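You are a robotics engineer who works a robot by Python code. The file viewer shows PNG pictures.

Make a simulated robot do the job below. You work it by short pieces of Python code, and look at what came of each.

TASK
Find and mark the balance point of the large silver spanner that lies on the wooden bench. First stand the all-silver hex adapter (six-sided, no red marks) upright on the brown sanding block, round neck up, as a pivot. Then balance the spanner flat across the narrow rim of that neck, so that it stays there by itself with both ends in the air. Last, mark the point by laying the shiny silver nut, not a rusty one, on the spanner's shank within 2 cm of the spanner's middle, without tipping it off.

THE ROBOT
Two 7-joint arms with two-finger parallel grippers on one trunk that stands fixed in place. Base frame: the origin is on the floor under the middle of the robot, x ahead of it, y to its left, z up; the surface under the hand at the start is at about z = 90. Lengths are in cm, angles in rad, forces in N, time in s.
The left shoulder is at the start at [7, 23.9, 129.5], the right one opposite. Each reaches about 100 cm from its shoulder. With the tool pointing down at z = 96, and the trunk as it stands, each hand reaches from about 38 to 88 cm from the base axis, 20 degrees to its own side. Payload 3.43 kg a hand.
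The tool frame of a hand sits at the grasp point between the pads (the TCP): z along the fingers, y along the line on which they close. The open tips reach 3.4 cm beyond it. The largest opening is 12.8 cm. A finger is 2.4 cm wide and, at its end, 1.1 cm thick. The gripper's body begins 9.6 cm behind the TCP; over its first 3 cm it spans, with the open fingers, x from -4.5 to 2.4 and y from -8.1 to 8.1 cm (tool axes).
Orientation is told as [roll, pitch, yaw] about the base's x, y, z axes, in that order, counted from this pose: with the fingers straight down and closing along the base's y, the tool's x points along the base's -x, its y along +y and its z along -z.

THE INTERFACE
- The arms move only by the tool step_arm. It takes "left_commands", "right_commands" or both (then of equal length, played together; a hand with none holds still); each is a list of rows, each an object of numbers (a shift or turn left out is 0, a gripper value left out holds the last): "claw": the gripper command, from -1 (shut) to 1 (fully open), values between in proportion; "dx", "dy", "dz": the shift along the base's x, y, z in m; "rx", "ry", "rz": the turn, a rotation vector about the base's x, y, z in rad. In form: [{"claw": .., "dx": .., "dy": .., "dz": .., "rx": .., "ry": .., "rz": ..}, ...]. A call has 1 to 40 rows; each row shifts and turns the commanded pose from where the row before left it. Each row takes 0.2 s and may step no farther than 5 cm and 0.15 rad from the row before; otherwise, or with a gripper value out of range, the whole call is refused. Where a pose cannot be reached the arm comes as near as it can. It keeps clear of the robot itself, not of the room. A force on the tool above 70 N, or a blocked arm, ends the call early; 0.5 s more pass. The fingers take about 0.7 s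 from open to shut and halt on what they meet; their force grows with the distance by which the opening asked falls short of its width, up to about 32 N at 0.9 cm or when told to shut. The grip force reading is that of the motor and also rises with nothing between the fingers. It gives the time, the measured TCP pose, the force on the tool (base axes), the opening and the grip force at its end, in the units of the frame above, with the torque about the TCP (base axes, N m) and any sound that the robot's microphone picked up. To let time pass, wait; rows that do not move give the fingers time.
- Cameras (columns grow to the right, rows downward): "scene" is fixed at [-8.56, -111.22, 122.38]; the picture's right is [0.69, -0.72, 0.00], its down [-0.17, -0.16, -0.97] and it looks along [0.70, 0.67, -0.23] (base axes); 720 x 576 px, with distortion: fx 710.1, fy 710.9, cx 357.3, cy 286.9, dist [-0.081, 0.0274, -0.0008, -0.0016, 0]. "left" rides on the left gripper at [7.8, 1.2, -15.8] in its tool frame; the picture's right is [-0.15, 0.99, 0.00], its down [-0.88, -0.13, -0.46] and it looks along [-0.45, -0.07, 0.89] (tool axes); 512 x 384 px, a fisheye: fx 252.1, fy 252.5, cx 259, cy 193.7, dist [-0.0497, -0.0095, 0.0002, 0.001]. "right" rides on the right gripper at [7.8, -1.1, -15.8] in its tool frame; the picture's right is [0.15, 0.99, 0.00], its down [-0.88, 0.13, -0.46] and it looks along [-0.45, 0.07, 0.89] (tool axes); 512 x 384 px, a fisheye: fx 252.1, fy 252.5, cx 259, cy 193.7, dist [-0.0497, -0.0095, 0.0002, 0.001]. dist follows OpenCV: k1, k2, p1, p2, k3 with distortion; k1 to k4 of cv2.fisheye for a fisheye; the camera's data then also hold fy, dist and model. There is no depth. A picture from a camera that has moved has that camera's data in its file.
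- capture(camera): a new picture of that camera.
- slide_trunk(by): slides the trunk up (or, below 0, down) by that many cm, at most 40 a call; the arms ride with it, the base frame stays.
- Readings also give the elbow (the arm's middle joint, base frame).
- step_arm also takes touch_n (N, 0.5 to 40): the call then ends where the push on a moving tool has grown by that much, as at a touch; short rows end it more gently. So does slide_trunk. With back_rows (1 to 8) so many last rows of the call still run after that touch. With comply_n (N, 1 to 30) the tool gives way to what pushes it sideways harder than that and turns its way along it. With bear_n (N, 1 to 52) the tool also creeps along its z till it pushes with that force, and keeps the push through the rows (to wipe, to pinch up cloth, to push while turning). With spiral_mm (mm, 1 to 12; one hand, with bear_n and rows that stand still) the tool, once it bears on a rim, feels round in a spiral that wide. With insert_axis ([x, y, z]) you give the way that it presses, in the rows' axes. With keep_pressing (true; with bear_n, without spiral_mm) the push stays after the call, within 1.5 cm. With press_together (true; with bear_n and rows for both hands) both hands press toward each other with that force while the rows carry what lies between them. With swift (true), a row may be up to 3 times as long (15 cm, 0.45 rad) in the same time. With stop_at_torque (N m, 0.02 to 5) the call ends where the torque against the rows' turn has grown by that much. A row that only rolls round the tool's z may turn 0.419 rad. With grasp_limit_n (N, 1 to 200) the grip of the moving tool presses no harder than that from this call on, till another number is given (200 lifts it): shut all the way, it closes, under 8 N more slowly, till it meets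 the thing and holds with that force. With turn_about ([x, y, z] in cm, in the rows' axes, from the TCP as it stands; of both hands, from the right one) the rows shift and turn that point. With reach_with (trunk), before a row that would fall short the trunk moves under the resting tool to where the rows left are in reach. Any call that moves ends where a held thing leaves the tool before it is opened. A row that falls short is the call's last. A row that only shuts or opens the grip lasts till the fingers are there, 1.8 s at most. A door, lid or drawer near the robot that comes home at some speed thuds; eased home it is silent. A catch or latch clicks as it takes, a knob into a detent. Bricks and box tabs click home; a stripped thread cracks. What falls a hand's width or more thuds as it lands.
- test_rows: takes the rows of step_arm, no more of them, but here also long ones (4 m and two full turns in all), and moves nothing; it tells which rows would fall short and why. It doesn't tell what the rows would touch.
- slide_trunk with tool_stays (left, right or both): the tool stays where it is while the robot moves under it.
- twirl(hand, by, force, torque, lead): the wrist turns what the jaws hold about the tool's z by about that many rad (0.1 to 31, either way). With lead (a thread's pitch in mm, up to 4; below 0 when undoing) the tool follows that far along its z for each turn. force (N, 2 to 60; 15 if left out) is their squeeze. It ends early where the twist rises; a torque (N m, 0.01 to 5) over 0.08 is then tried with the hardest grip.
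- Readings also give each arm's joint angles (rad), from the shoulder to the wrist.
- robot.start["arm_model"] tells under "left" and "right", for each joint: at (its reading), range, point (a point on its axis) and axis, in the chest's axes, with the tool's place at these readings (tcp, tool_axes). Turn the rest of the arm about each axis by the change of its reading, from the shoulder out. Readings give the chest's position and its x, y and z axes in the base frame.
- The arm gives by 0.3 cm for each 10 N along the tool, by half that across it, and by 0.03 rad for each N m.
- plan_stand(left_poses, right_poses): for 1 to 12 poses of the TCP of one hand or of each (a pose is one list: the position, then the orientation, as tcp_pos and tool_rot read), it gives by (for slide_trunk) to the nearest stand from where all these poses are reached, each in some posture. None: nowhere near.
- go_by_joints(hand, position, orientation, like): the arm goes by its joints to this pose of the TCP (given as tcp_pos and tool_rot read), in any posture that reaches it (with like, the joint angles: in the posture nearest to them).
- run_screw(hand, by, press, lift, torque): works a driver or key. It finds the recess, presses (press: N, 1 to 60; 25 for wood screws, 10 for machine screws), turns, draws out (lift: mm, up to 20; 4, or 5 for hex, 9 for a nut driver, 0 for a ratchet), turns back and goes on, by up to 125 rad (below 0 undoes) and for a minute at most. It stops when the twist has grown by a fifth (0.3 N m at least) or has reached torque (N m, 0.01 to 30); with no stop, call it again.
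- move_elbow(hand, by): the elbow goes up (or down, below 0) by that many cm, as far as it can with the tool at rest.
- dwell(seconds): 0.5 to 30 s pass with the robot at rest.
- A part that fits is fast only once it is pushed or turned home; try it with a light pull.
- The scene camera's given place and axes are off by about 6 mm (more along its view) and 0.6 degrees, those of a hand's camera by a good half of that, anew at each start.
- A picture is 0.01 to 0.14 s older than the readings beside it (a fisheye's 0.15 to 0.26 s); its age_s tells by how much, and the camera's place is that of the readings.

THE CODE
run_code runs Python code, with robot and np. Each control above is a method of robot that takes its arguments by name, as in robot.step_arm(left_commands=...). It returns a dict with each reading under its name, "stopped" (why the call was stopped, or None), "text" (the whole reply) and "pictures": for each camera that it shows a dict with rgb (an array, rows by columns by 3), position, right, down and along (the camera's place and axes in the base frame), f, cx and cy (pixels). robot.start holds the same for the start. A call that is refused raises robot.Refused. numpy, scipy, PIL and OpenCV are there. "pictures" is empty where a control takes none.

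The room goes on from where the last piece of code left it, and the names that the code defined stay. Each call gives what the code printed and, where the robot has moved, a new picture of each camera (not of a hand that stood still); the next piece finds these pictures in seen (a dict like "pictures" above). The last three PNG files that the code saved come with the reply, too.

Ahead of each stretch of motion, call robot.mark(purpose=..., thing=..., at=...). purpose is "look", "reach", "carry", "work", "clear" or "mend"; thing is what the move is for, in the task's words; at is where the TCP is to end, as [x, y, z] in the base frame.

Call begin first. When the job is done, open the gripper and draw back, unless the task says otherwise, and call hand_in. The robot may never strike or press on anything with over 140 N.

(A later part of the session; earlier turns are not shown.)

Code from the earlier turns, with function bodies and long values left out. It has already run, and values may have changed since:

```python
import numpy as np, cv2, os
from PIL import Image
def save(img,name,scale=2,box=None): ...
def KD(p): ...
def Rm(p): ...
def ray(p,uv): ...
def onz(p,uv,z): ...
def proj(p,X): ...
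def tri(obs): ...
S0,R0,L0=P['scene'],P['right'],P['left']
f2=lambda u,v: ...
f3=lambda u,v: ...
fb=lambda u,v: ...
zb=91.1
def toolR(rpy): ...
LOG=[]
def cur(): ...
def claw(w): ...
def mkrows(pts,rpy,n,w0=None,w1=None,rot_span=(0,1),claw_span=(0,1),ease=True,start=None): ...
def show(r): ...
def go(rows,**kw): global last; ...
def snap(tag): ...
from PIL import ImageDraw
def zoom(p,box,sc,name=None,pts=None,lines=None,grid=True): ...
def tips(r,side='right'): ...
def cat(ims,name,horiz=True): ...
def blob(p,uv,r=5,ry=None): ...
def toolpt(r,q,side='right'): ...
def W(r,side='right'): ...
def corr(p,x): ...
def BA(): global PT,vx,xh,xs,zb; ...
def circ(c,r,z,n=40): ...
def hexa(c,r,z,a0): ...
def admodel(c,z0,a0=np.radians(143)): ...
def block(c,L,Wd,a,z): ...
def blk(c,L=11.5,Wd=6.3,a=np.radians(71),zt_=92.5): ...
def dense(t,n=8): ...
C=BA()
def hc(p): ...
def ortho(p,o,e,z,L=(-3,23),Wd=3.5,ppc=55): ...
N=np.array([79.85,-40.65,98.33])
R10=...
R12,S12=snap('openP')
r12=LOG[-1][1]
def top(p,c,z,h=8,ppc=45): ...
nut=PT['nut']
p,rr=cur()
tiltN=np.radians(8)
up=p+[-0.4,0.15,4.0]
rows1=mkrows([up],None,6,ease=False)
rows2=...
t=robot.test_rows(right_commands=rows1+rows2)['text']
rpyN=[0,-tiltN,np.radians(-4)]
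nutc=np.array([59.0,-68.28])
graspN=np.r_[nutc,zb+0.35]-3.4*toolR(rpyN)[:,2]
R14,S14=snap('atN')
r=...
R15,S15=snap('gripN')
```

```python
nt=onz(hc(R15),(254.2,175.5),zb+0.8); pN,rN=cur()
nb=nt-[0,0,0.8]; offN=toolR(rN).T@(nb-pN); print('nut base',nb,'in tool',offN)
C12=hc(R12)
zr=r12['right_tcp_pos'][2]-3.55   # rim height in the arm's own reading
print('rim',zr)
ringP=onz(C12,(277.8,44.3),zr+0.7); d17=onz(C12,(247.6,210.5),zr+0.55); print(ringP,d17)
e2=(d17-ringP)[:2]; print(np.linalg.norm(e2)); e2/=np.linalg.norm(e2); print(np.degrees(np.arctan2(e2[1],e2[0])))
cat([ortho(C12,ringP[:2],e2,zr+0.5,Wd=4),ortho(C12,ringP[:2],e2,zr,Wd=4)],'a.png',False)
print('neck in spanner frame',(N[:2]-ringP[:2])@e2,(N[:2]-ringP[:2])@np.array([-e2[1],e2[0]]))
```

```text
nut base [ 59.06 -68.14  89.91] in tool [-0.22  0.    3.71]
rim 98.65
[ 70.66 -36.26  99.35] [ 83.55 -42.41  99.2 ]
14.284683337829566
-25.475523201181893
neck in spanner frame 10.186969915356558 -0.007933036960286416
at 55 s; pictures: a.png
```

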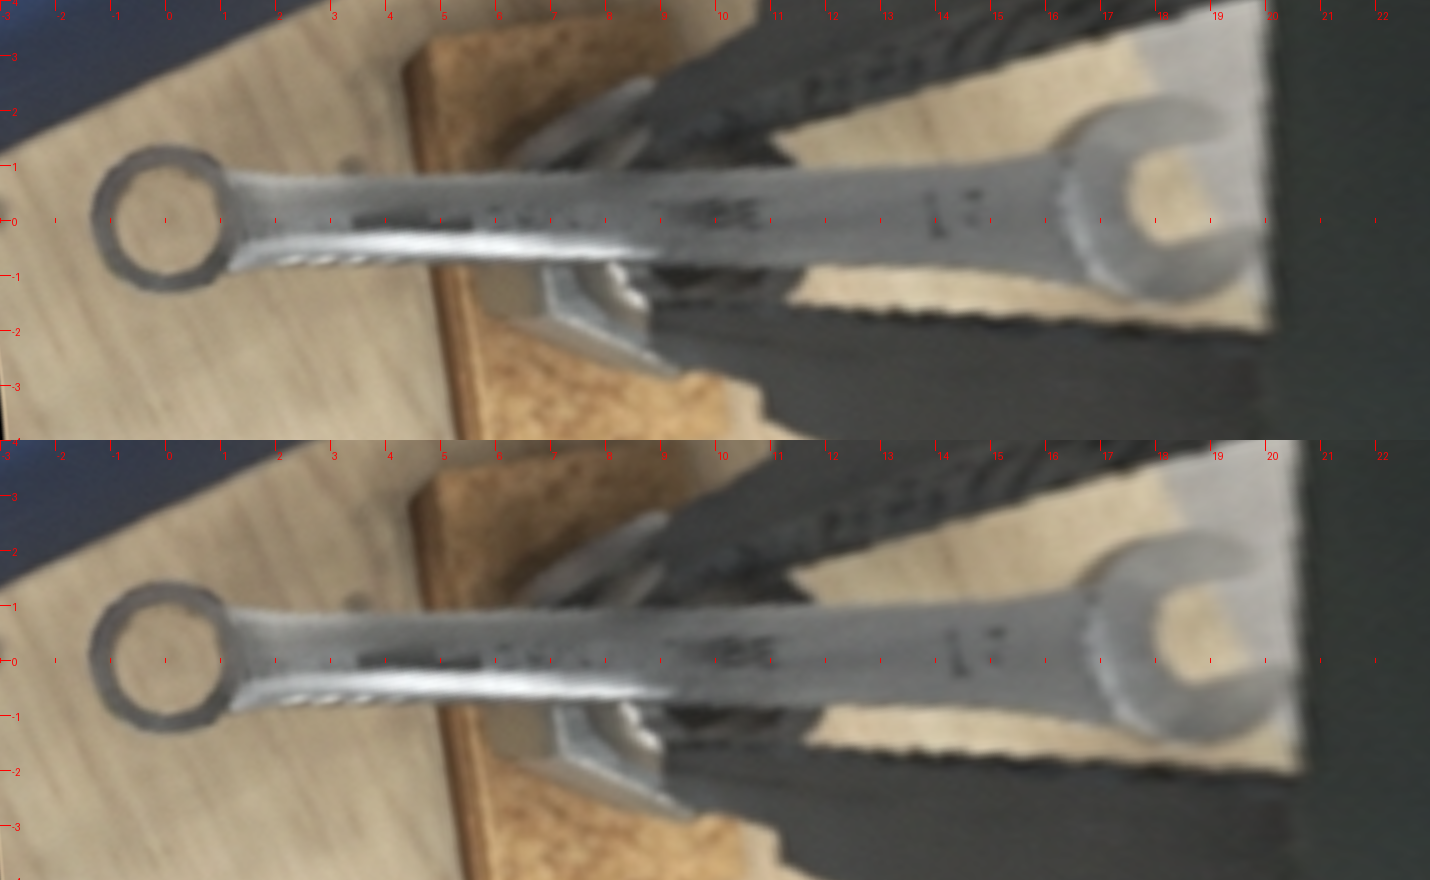

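```python
n2=np.array([-e2[1],e2[0]])
rpyM=[0,rN[1]-0.003,np.radians(-25.3)]
M=np.r_[ringP[:2]+10.0*e2+0.08*n2,zr+0.47]
placeN=M-toolR(rpyM)@offN; print(M,placeN)
rows=mkrows([pN+[0.2,0.5,5],[62,-62,104.5],[70.5,-48,107.3],[76.5,-41.7,106.5],placeN+[0,0,1.6]],rpyM,26,rot_span=(0.15,0.8))
t=robot.test_rows(right_commands=rows)['text']; print(t)
if 'every row' in t:
    robot.mark(purpose='carry',thing="shiny silver nut onto the spanner's shank",at=[float(v) for v in placeN])
    r=go(rows)
    R16,S16=snap('preM'); r16=LOG[-1][1]
    C16=hc(R16)
    print('nut now',toolpt(r16,offN))
    cat([ortho(C16,ringP[:2],e2,zr+0.5,Wd=4)],'a.png',False)
    cat([zoom(R16,(220,110,295,205),8),zoom(S16,(345,225,490,330),7)],'b.png')
```

```text
[ 79.72 -40.49  99.12] [ 79.07 -40.18 102.76]
every row is in reach
stopped None t 60.3
  right_tcp_pos [79.24, -40.38, 104.46]
  right_tool_rot [0.001, -0.141, -0.436]
  right_wrist_force [0.0, -0.5, 0.1]
  right_torque [0.01, -0.01, -0.02]
  right_gripper_width 1.62
  right_grasp_force 12.4
  right_elbow [43.29, -45.36, 120.76]
  right_joint angles [1.293, 0.586, -0.932, 1.019, 1.011, -1.728, 0.71]
  chest position [0.58, -0.13, 129.05]
  | right joints allow a turn about the tool's z of: [3.142, -3.665]
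nut now [ 79.91 -40.69 100.82]
at 60 s; pictures: scene, right, a.png, b.png
```

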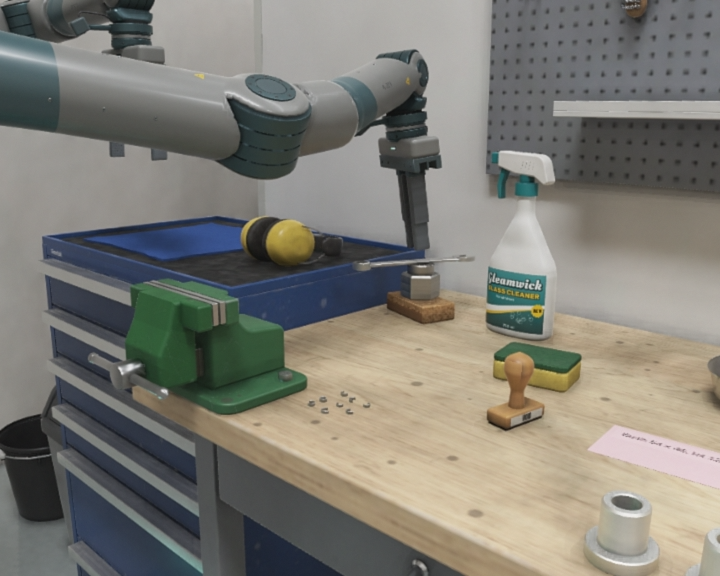

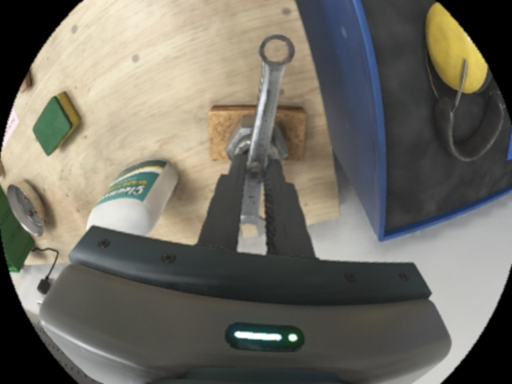

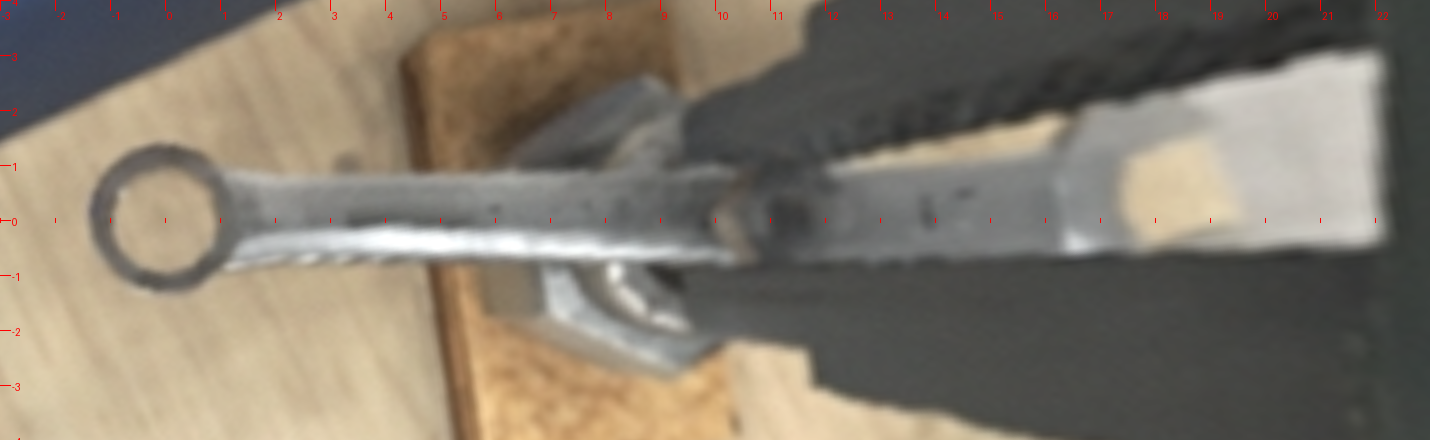

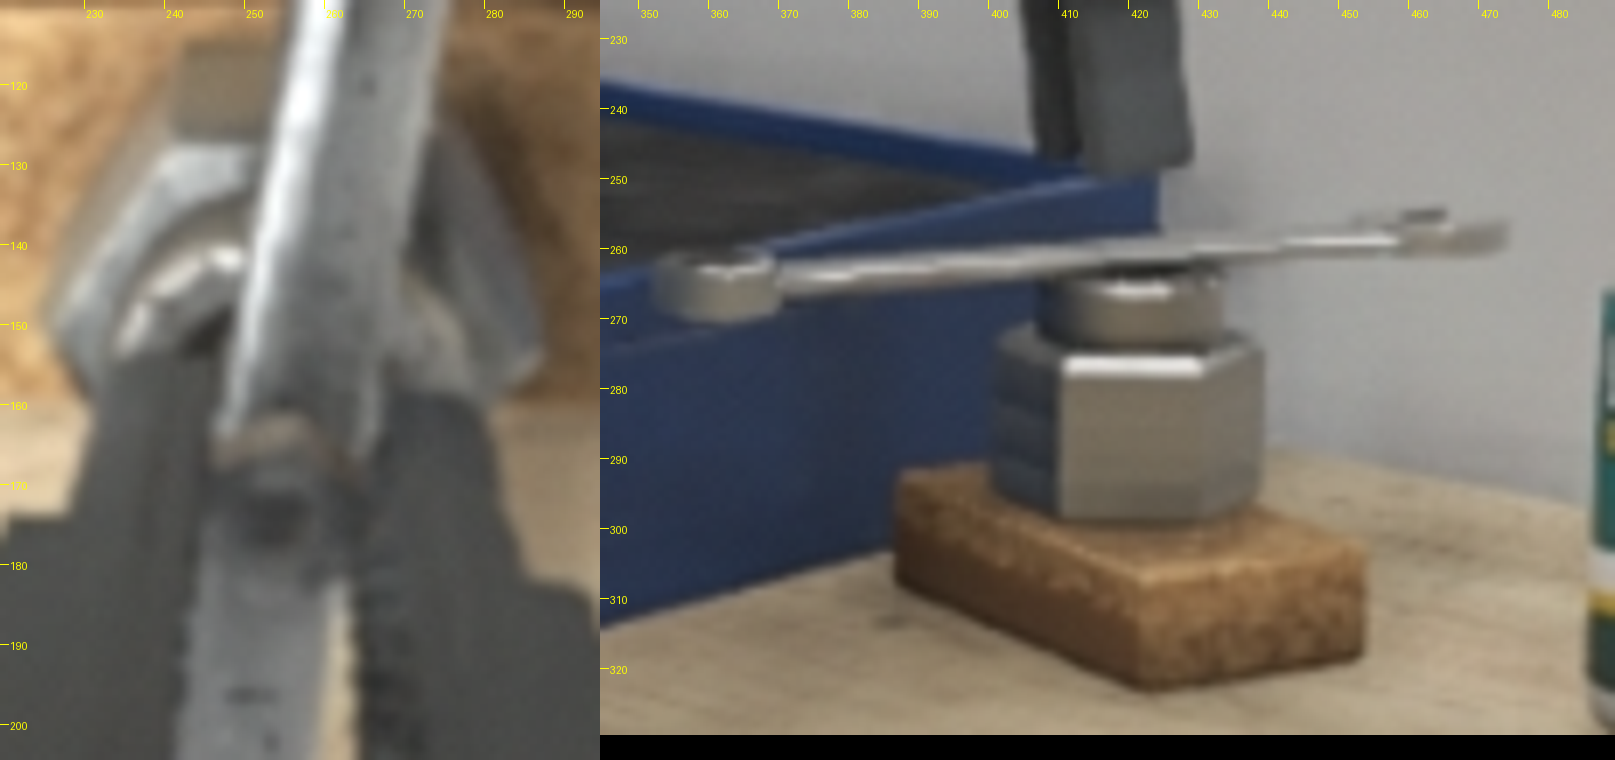

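```python
def avg(cam,n=6):
    ps=[robot.capture(camera=cam)['pictures'][cam] for i in range(n)]
    q=dict(ps[0]); q['rgb']=np.mean([p['rgb'].astype(float) for p in ps],0); return q
def enh(p,box,lo=None,hi=None):
    q=dict(p); a=p['rgb'].astype(float); w=a[box[1]:box[3],box[0]:box[2]]
    lo=np.percentile(w,1) if lo is None else lo; hi=np.percentile(w,97) if hi is None else hi
    q['rgb']=np.clip((a-lo)/(hi-lo)*255,0,255).astype(np.uint8); return q
Ra=avg('right'); Sa=avg('scene')
b=(235,150,275,195)
cat([zoom(enh(R15,b),b,14),zoom(enh(Ra,b,40,150),b,14)],'a.png')
b=(398,230,438,270)
zoom(enh(Sa,b,20,160),b,20,'b.png')
```

```text
at 60 s; pictures: a.png, b.png
```

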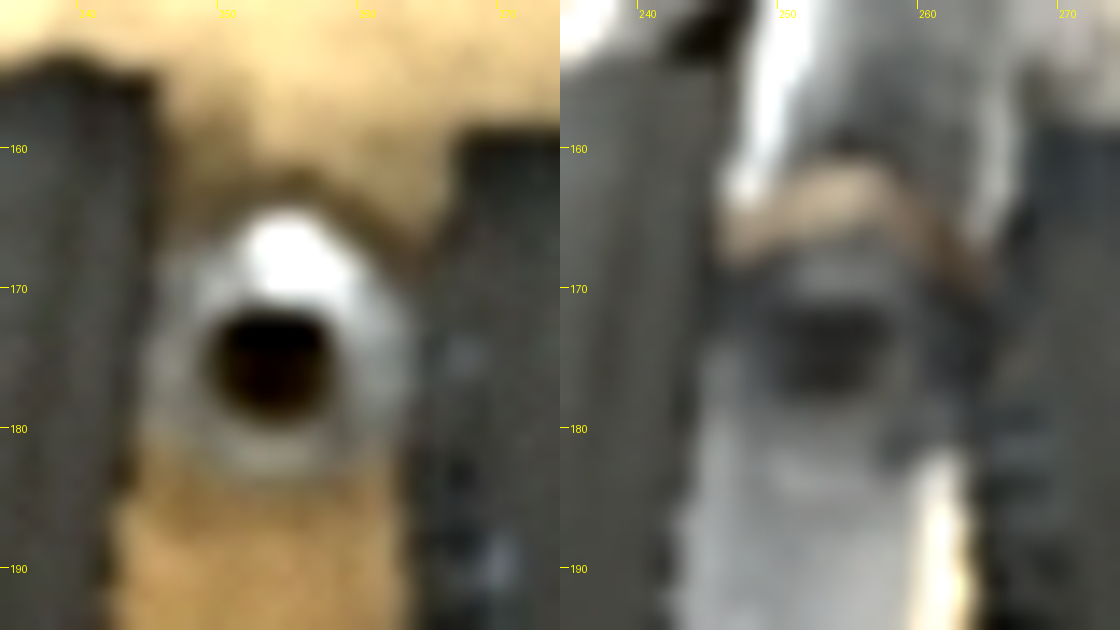

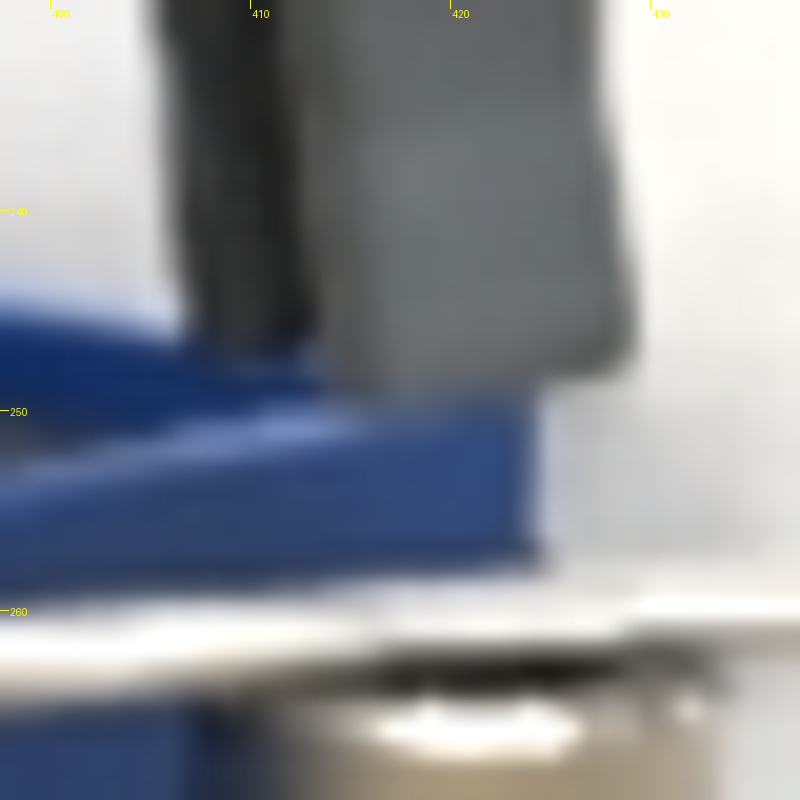

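```python
p,rr=cur()
tgt=np.r_[p[:2]-0.22*e2+0.08*n2,103.15]
rows=mkrows([tgt],rpyM,5)+[dict(dz=-0.0006)]*14
r=go(rows,touch_n=2.0)
R17,S17=snap('touchM'); r17=LOG[-1][1]
print('nut now',toolpt(r17,offN))
cat([ortho(hc(R17),ringP[:2],e2,zr+0.5,Wd=4)],'a.png',False)
cat([zoom(R17,(220,125,295,215),8),zoom(S17,(345,225,490,330),7)],'b.png')
```

```text
stopped stopped in row 15 (right hand): the force on the tool changed by as much as was asked; the commanded pose now lies on the row's line, as far along as the tool got t 63.8
  right_tcp_pos [79.01, -40.04, 102.65]
  right_tool_rot [-0.004, -0.134, -0.446]
  right_wrist_force [0.0, -0.3, -0.6]
  right_torque [0.04, -0.02, 0.03]
  right_gripper_width 1.62
  right_grasp_force 12.8
  right_elbow [43.14, -45.04, 119.68]
  right_joint angles [1.269, 0.579, -0.932, 1.016, 1.002, -1.714, 0.723]
  chest position [0.58, -0.13, 129.04]
  | right joints allow a turn about the tool's z of: [3.142, -3.665] | stopped in row 15 (right hand): the force on the tool changed by as much as was asked; the commanded pose now lies on the row's line, as far along as the tool got
nut now [ 79.65 -40.36  99.  ]
at 64 s; pictures: scene, right, a.png, b.png
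```

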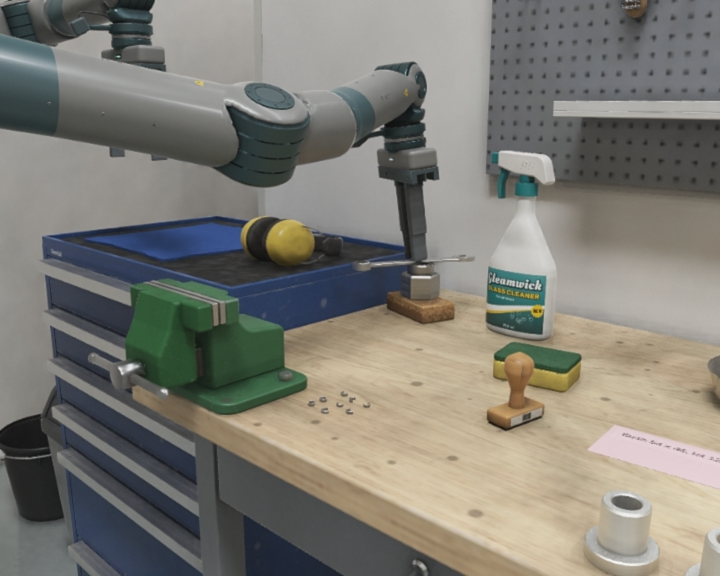

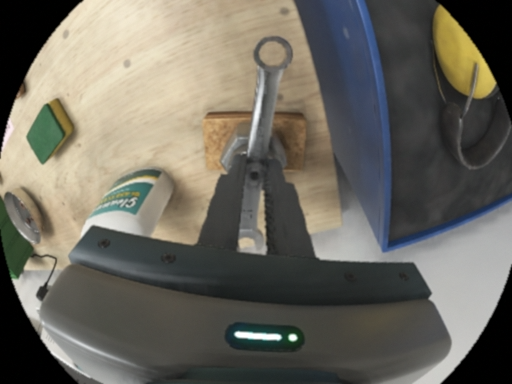

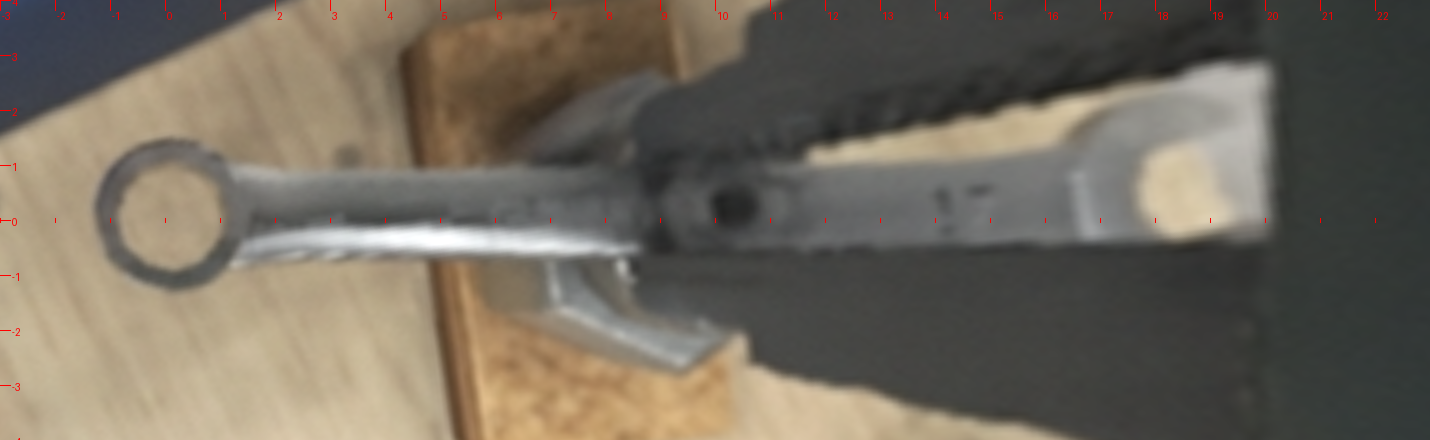

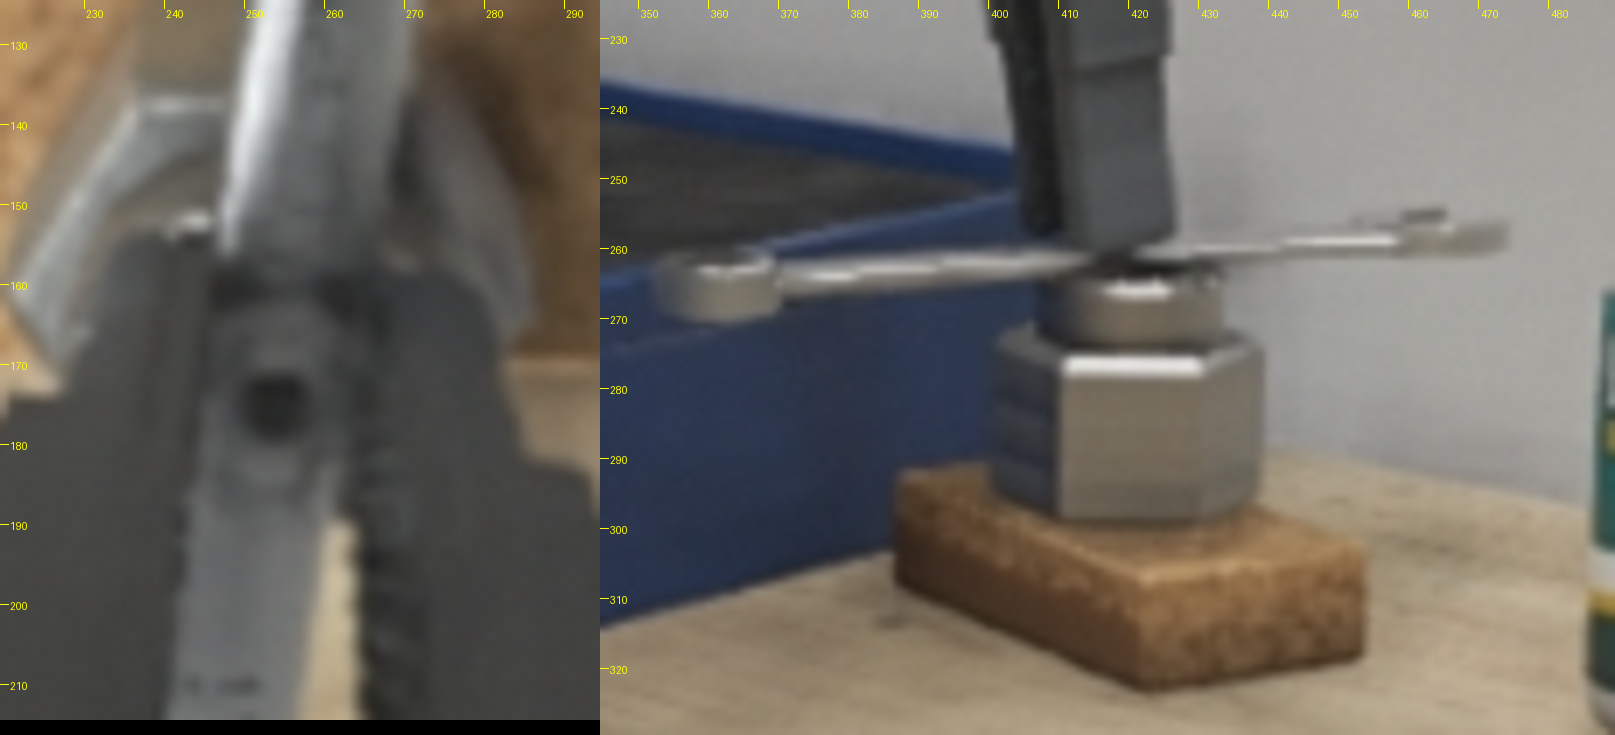

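```python
p,rr=cur()
end=np.array([71.,-43.,112.])
robot.mark(purpose='clear',thing='shiny silver nut',at=[float(v) for v in end])
r=go([dict(claw=claw(2.0)),dict(claw=claw(2.5)),dict(claw=claw(3.2)),dict()])
R18,S18=snap('openM')
cat([zoom(R18,(220,125,295,215),8),zoom(S18,(345,225,490,330),7)],'b.png')
```

```text
stopped None t 65.4
  right_tcp_pos [79.09, -40.1, 102.6]
  right_tool_rot [-0.002, -0.13, -0.446]
  right_wrist_force [-0.3, -0.8, -1.0]
  right_torque [0.01, 0.04, 0.02]
  right_gripper_width 3.16
  right_grasp_force 0.1
  right_elbow [43.06, -45.05, 119.84]
  right_joint angles [1.271, 0.579, -0.93, 1.009, 1.004, -1.714, 0.716]
  chest position [0.58, -0.13, 129.05]
  | right joints allow a turn about the tool's z of: [3.142, -3.665]
at 65 s; pictures: scene, right, b.png
```

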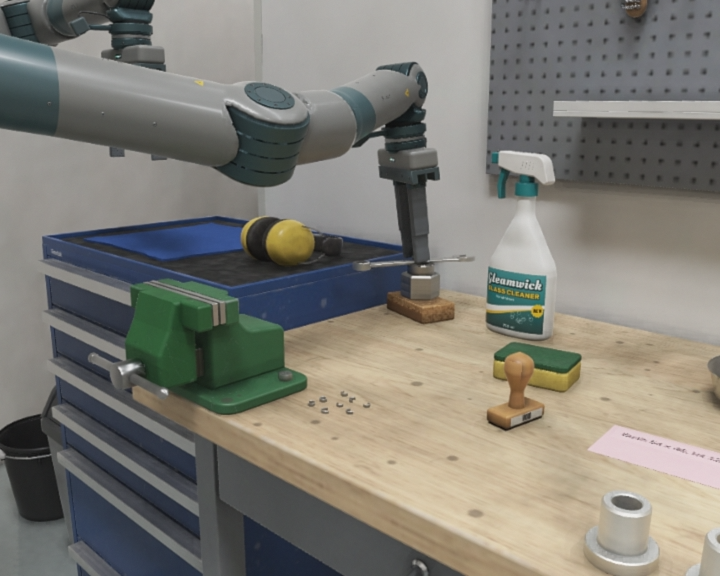

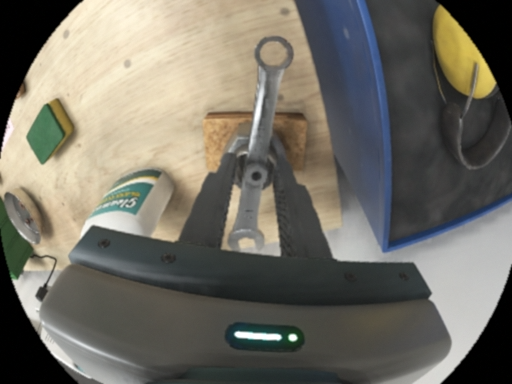

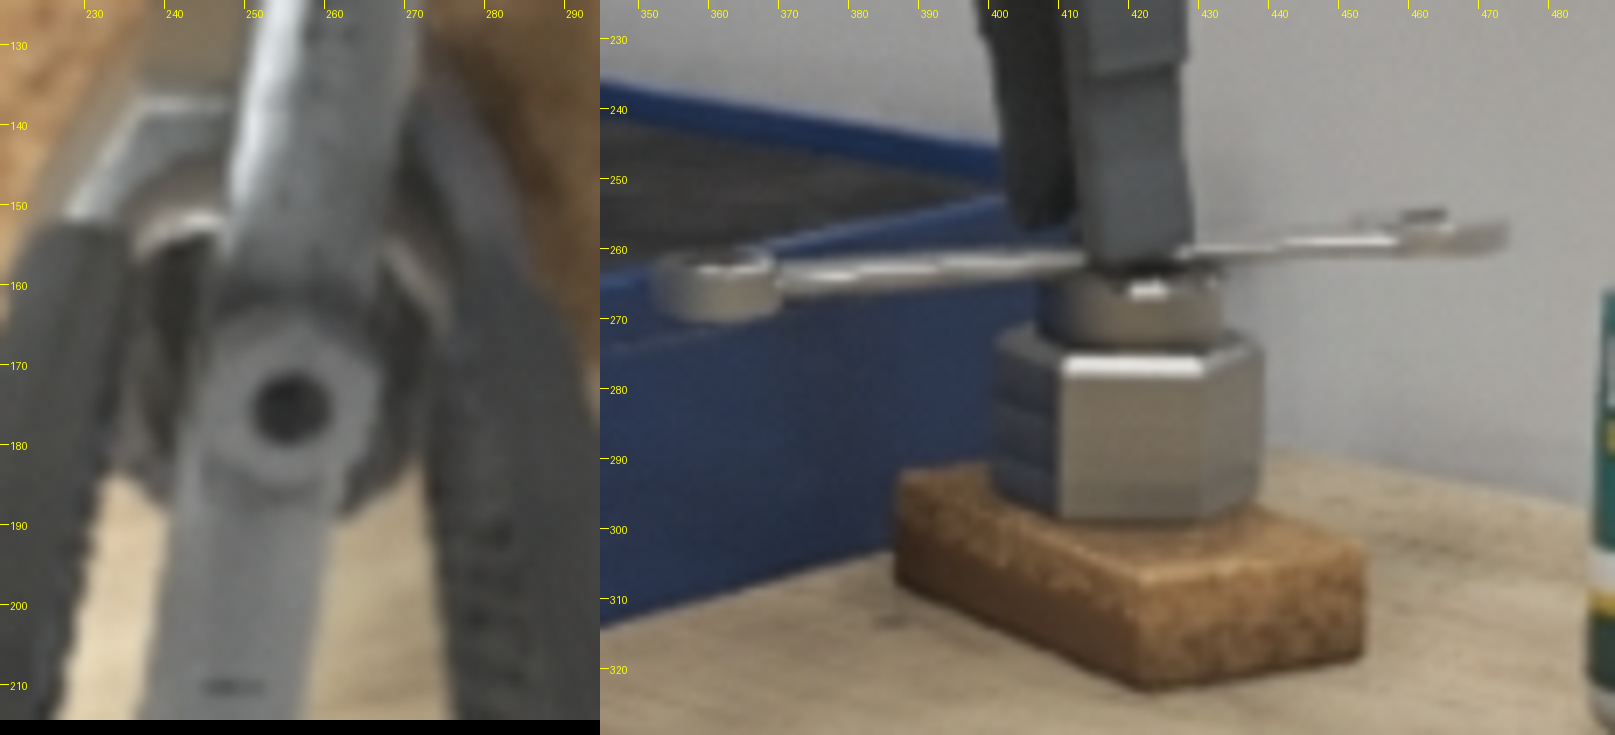

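```python
p,rr=cur()
end=np.array([69.,-40.,114.])
robot.mark(purpose='clear',thing='shiny silver nut',at=[float(v) for v in end])
up=p+[-0.3,0.15,3.5]
rows1=mkrows([up],None,5,ease=False)
for k,w in zip(rows1,[.1,.16,.22,.26,.26]):
    for a in ('dx','dy','dz'): k[a]*=w*5
rows2=mkrows([[76.5,-40,109.8],end],None,10,3.2,12.8,claw_span=(0.1,0.9),start=(up,rr))
t=robot.test_rows(right_commands=rows1+rows2)['text']; print(t)
if 'every row' in t:
    r=go(rows1+rows2)
    Ra,Sa=snap('end1')
    d=robot.dwell(seconds=3); print([l for l in d['text'].split('\n') if 'sound' in l.lower() or 'hear' in l.lower()])
    Rb,Sb=snap('end2')
    cat([zoom(Sa,(345,225,490,330),5.5),zoom(Sb,(345,225,490,330),5.5)],'a.png')
    cat([ortho(hc(Rb),ringP[:2],e2,zr+0.5,Wd=4),ortho(hc(Rb),ringP[:2],e2,zr+1.2,Wd=4)],'b.png',False)
    df=np.abs(Sb['rgb'].astype(float)-S0['rgb'].astype(float)).mean(2)
    cat([Image.fromarray(np.clip(df*4,0,255).astype(np.uint8)).convert('RGB'),Image.fromarray(Sb['rgb'])],'c.png')
```

```text
every row is in reach
stopped None t 68.9
  right_tcp_pos [69.06, -39.88, 114.12]
  right_tool_rot [-0.002, -0.135, -0.445]
  right_wrist_force [0.1, 0.7, 1.0]
  right_torque [-0.02, 0.0, 0.01]
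  right_gripper_width 12.58
  right_grasp_force 0.0
  right_elbow [37.48, -54.32, 127.89]
  right_joint angles [1.499, 0.855, -1.203, 1.492, 1.37, -1.81, 1.028]
  chest position [0.61, -0.12, 128.88]
  | right joints allow a turn about the tool's z of: [1.92, -4.014]
[]
at 72 s; pictures: scene, right, a.png, b.png, c.png
```

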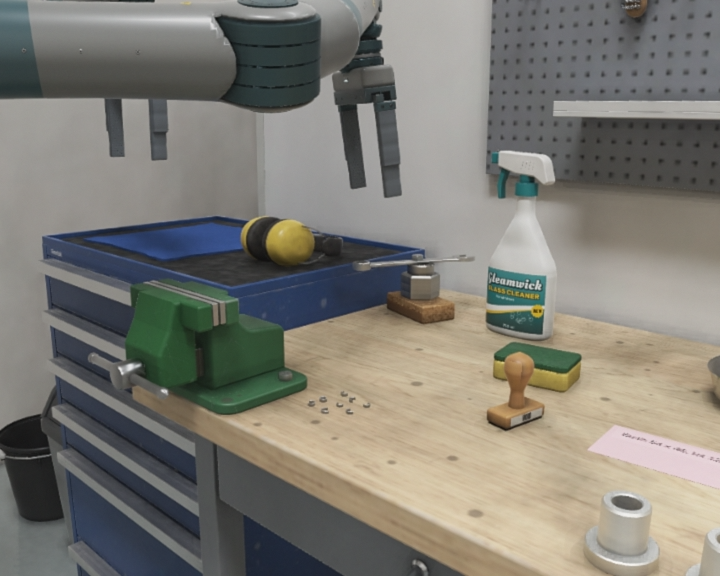

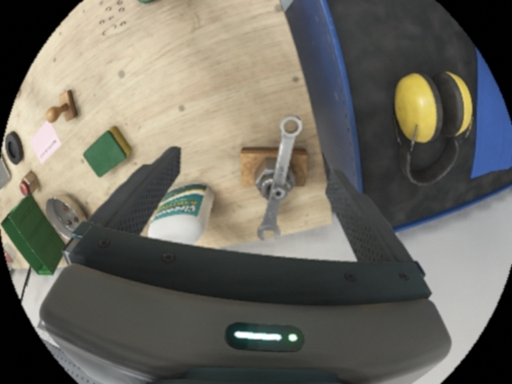

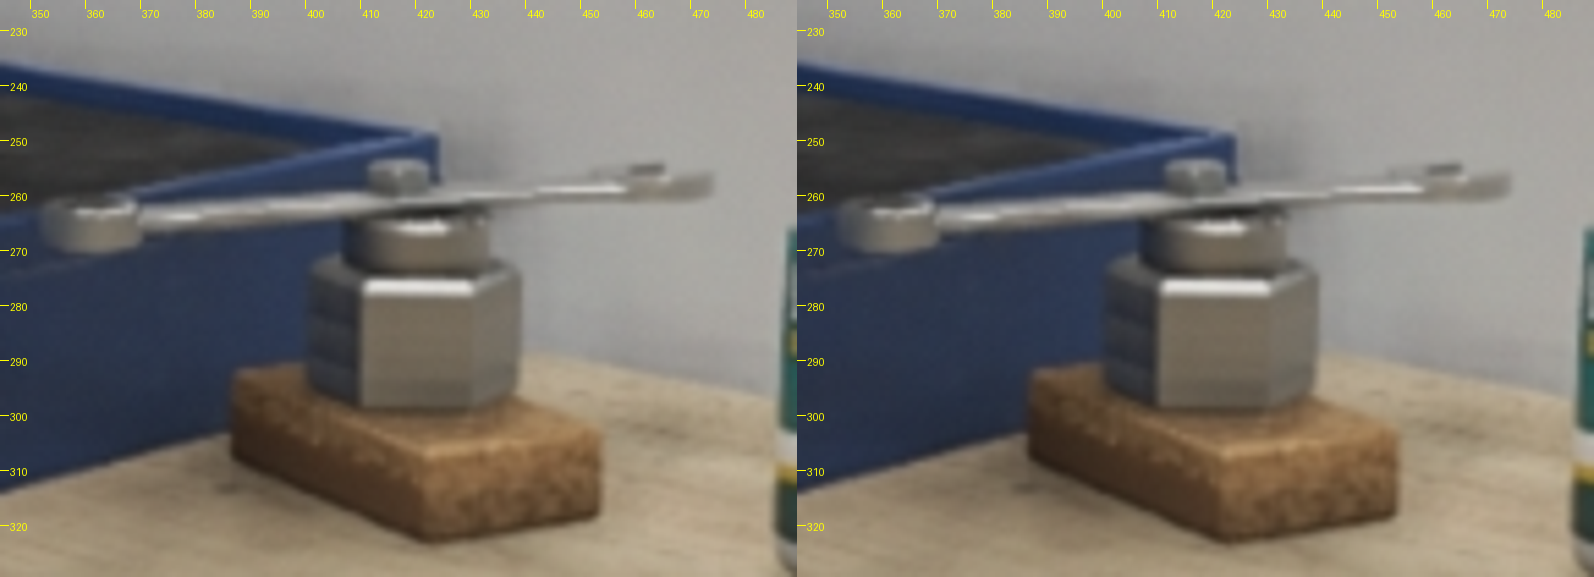

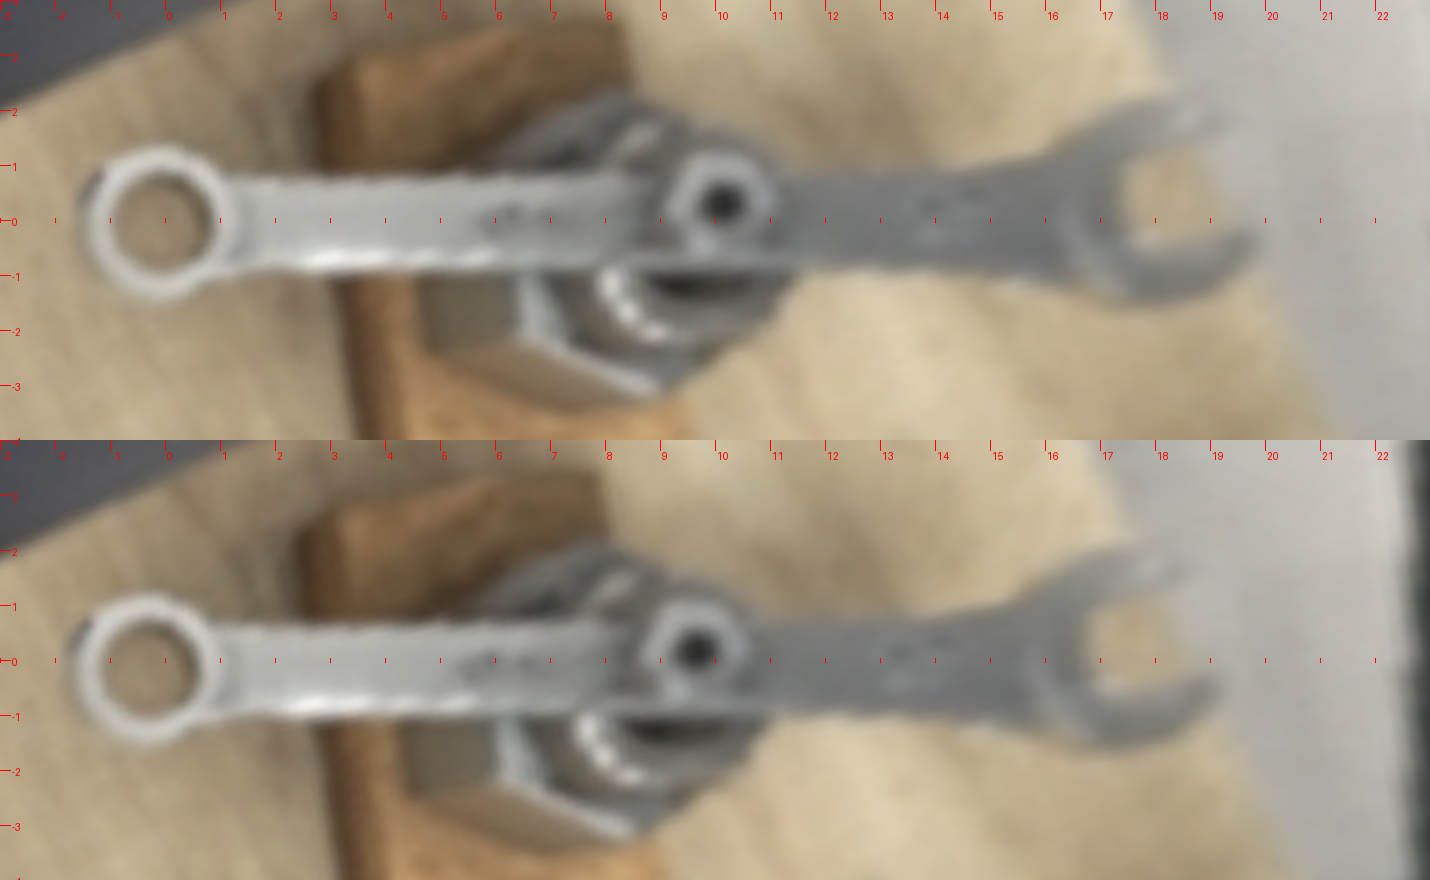

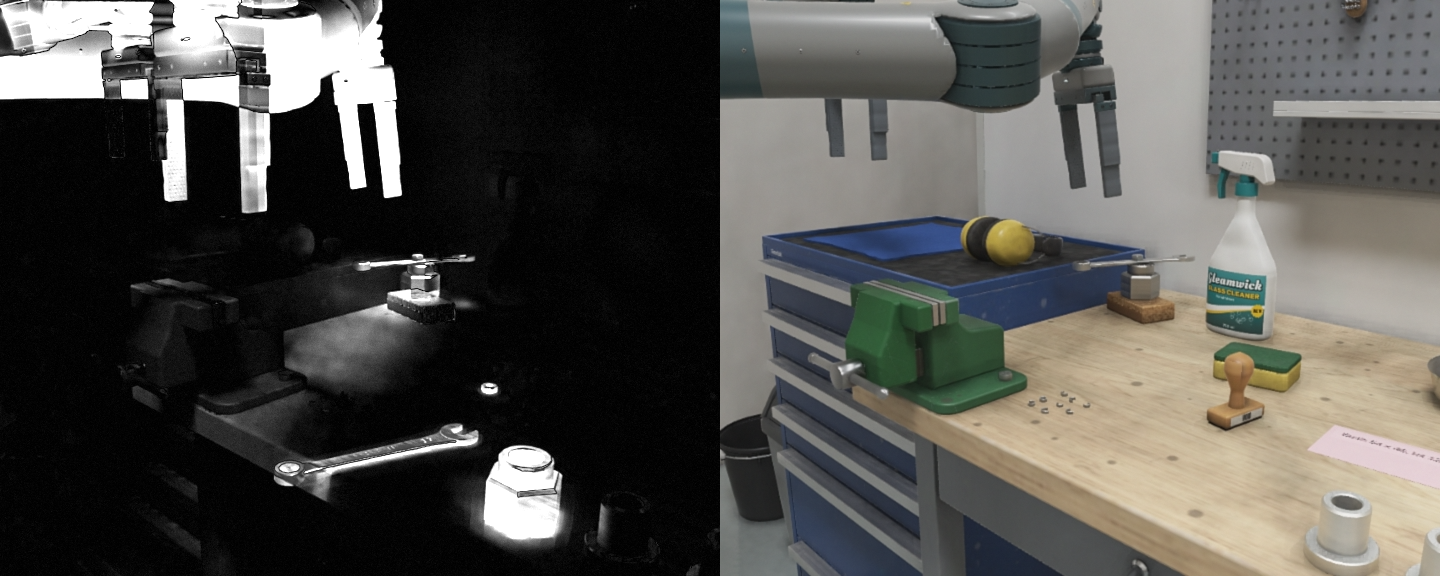

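Request:
hand_in()

```text
Handed in.
```

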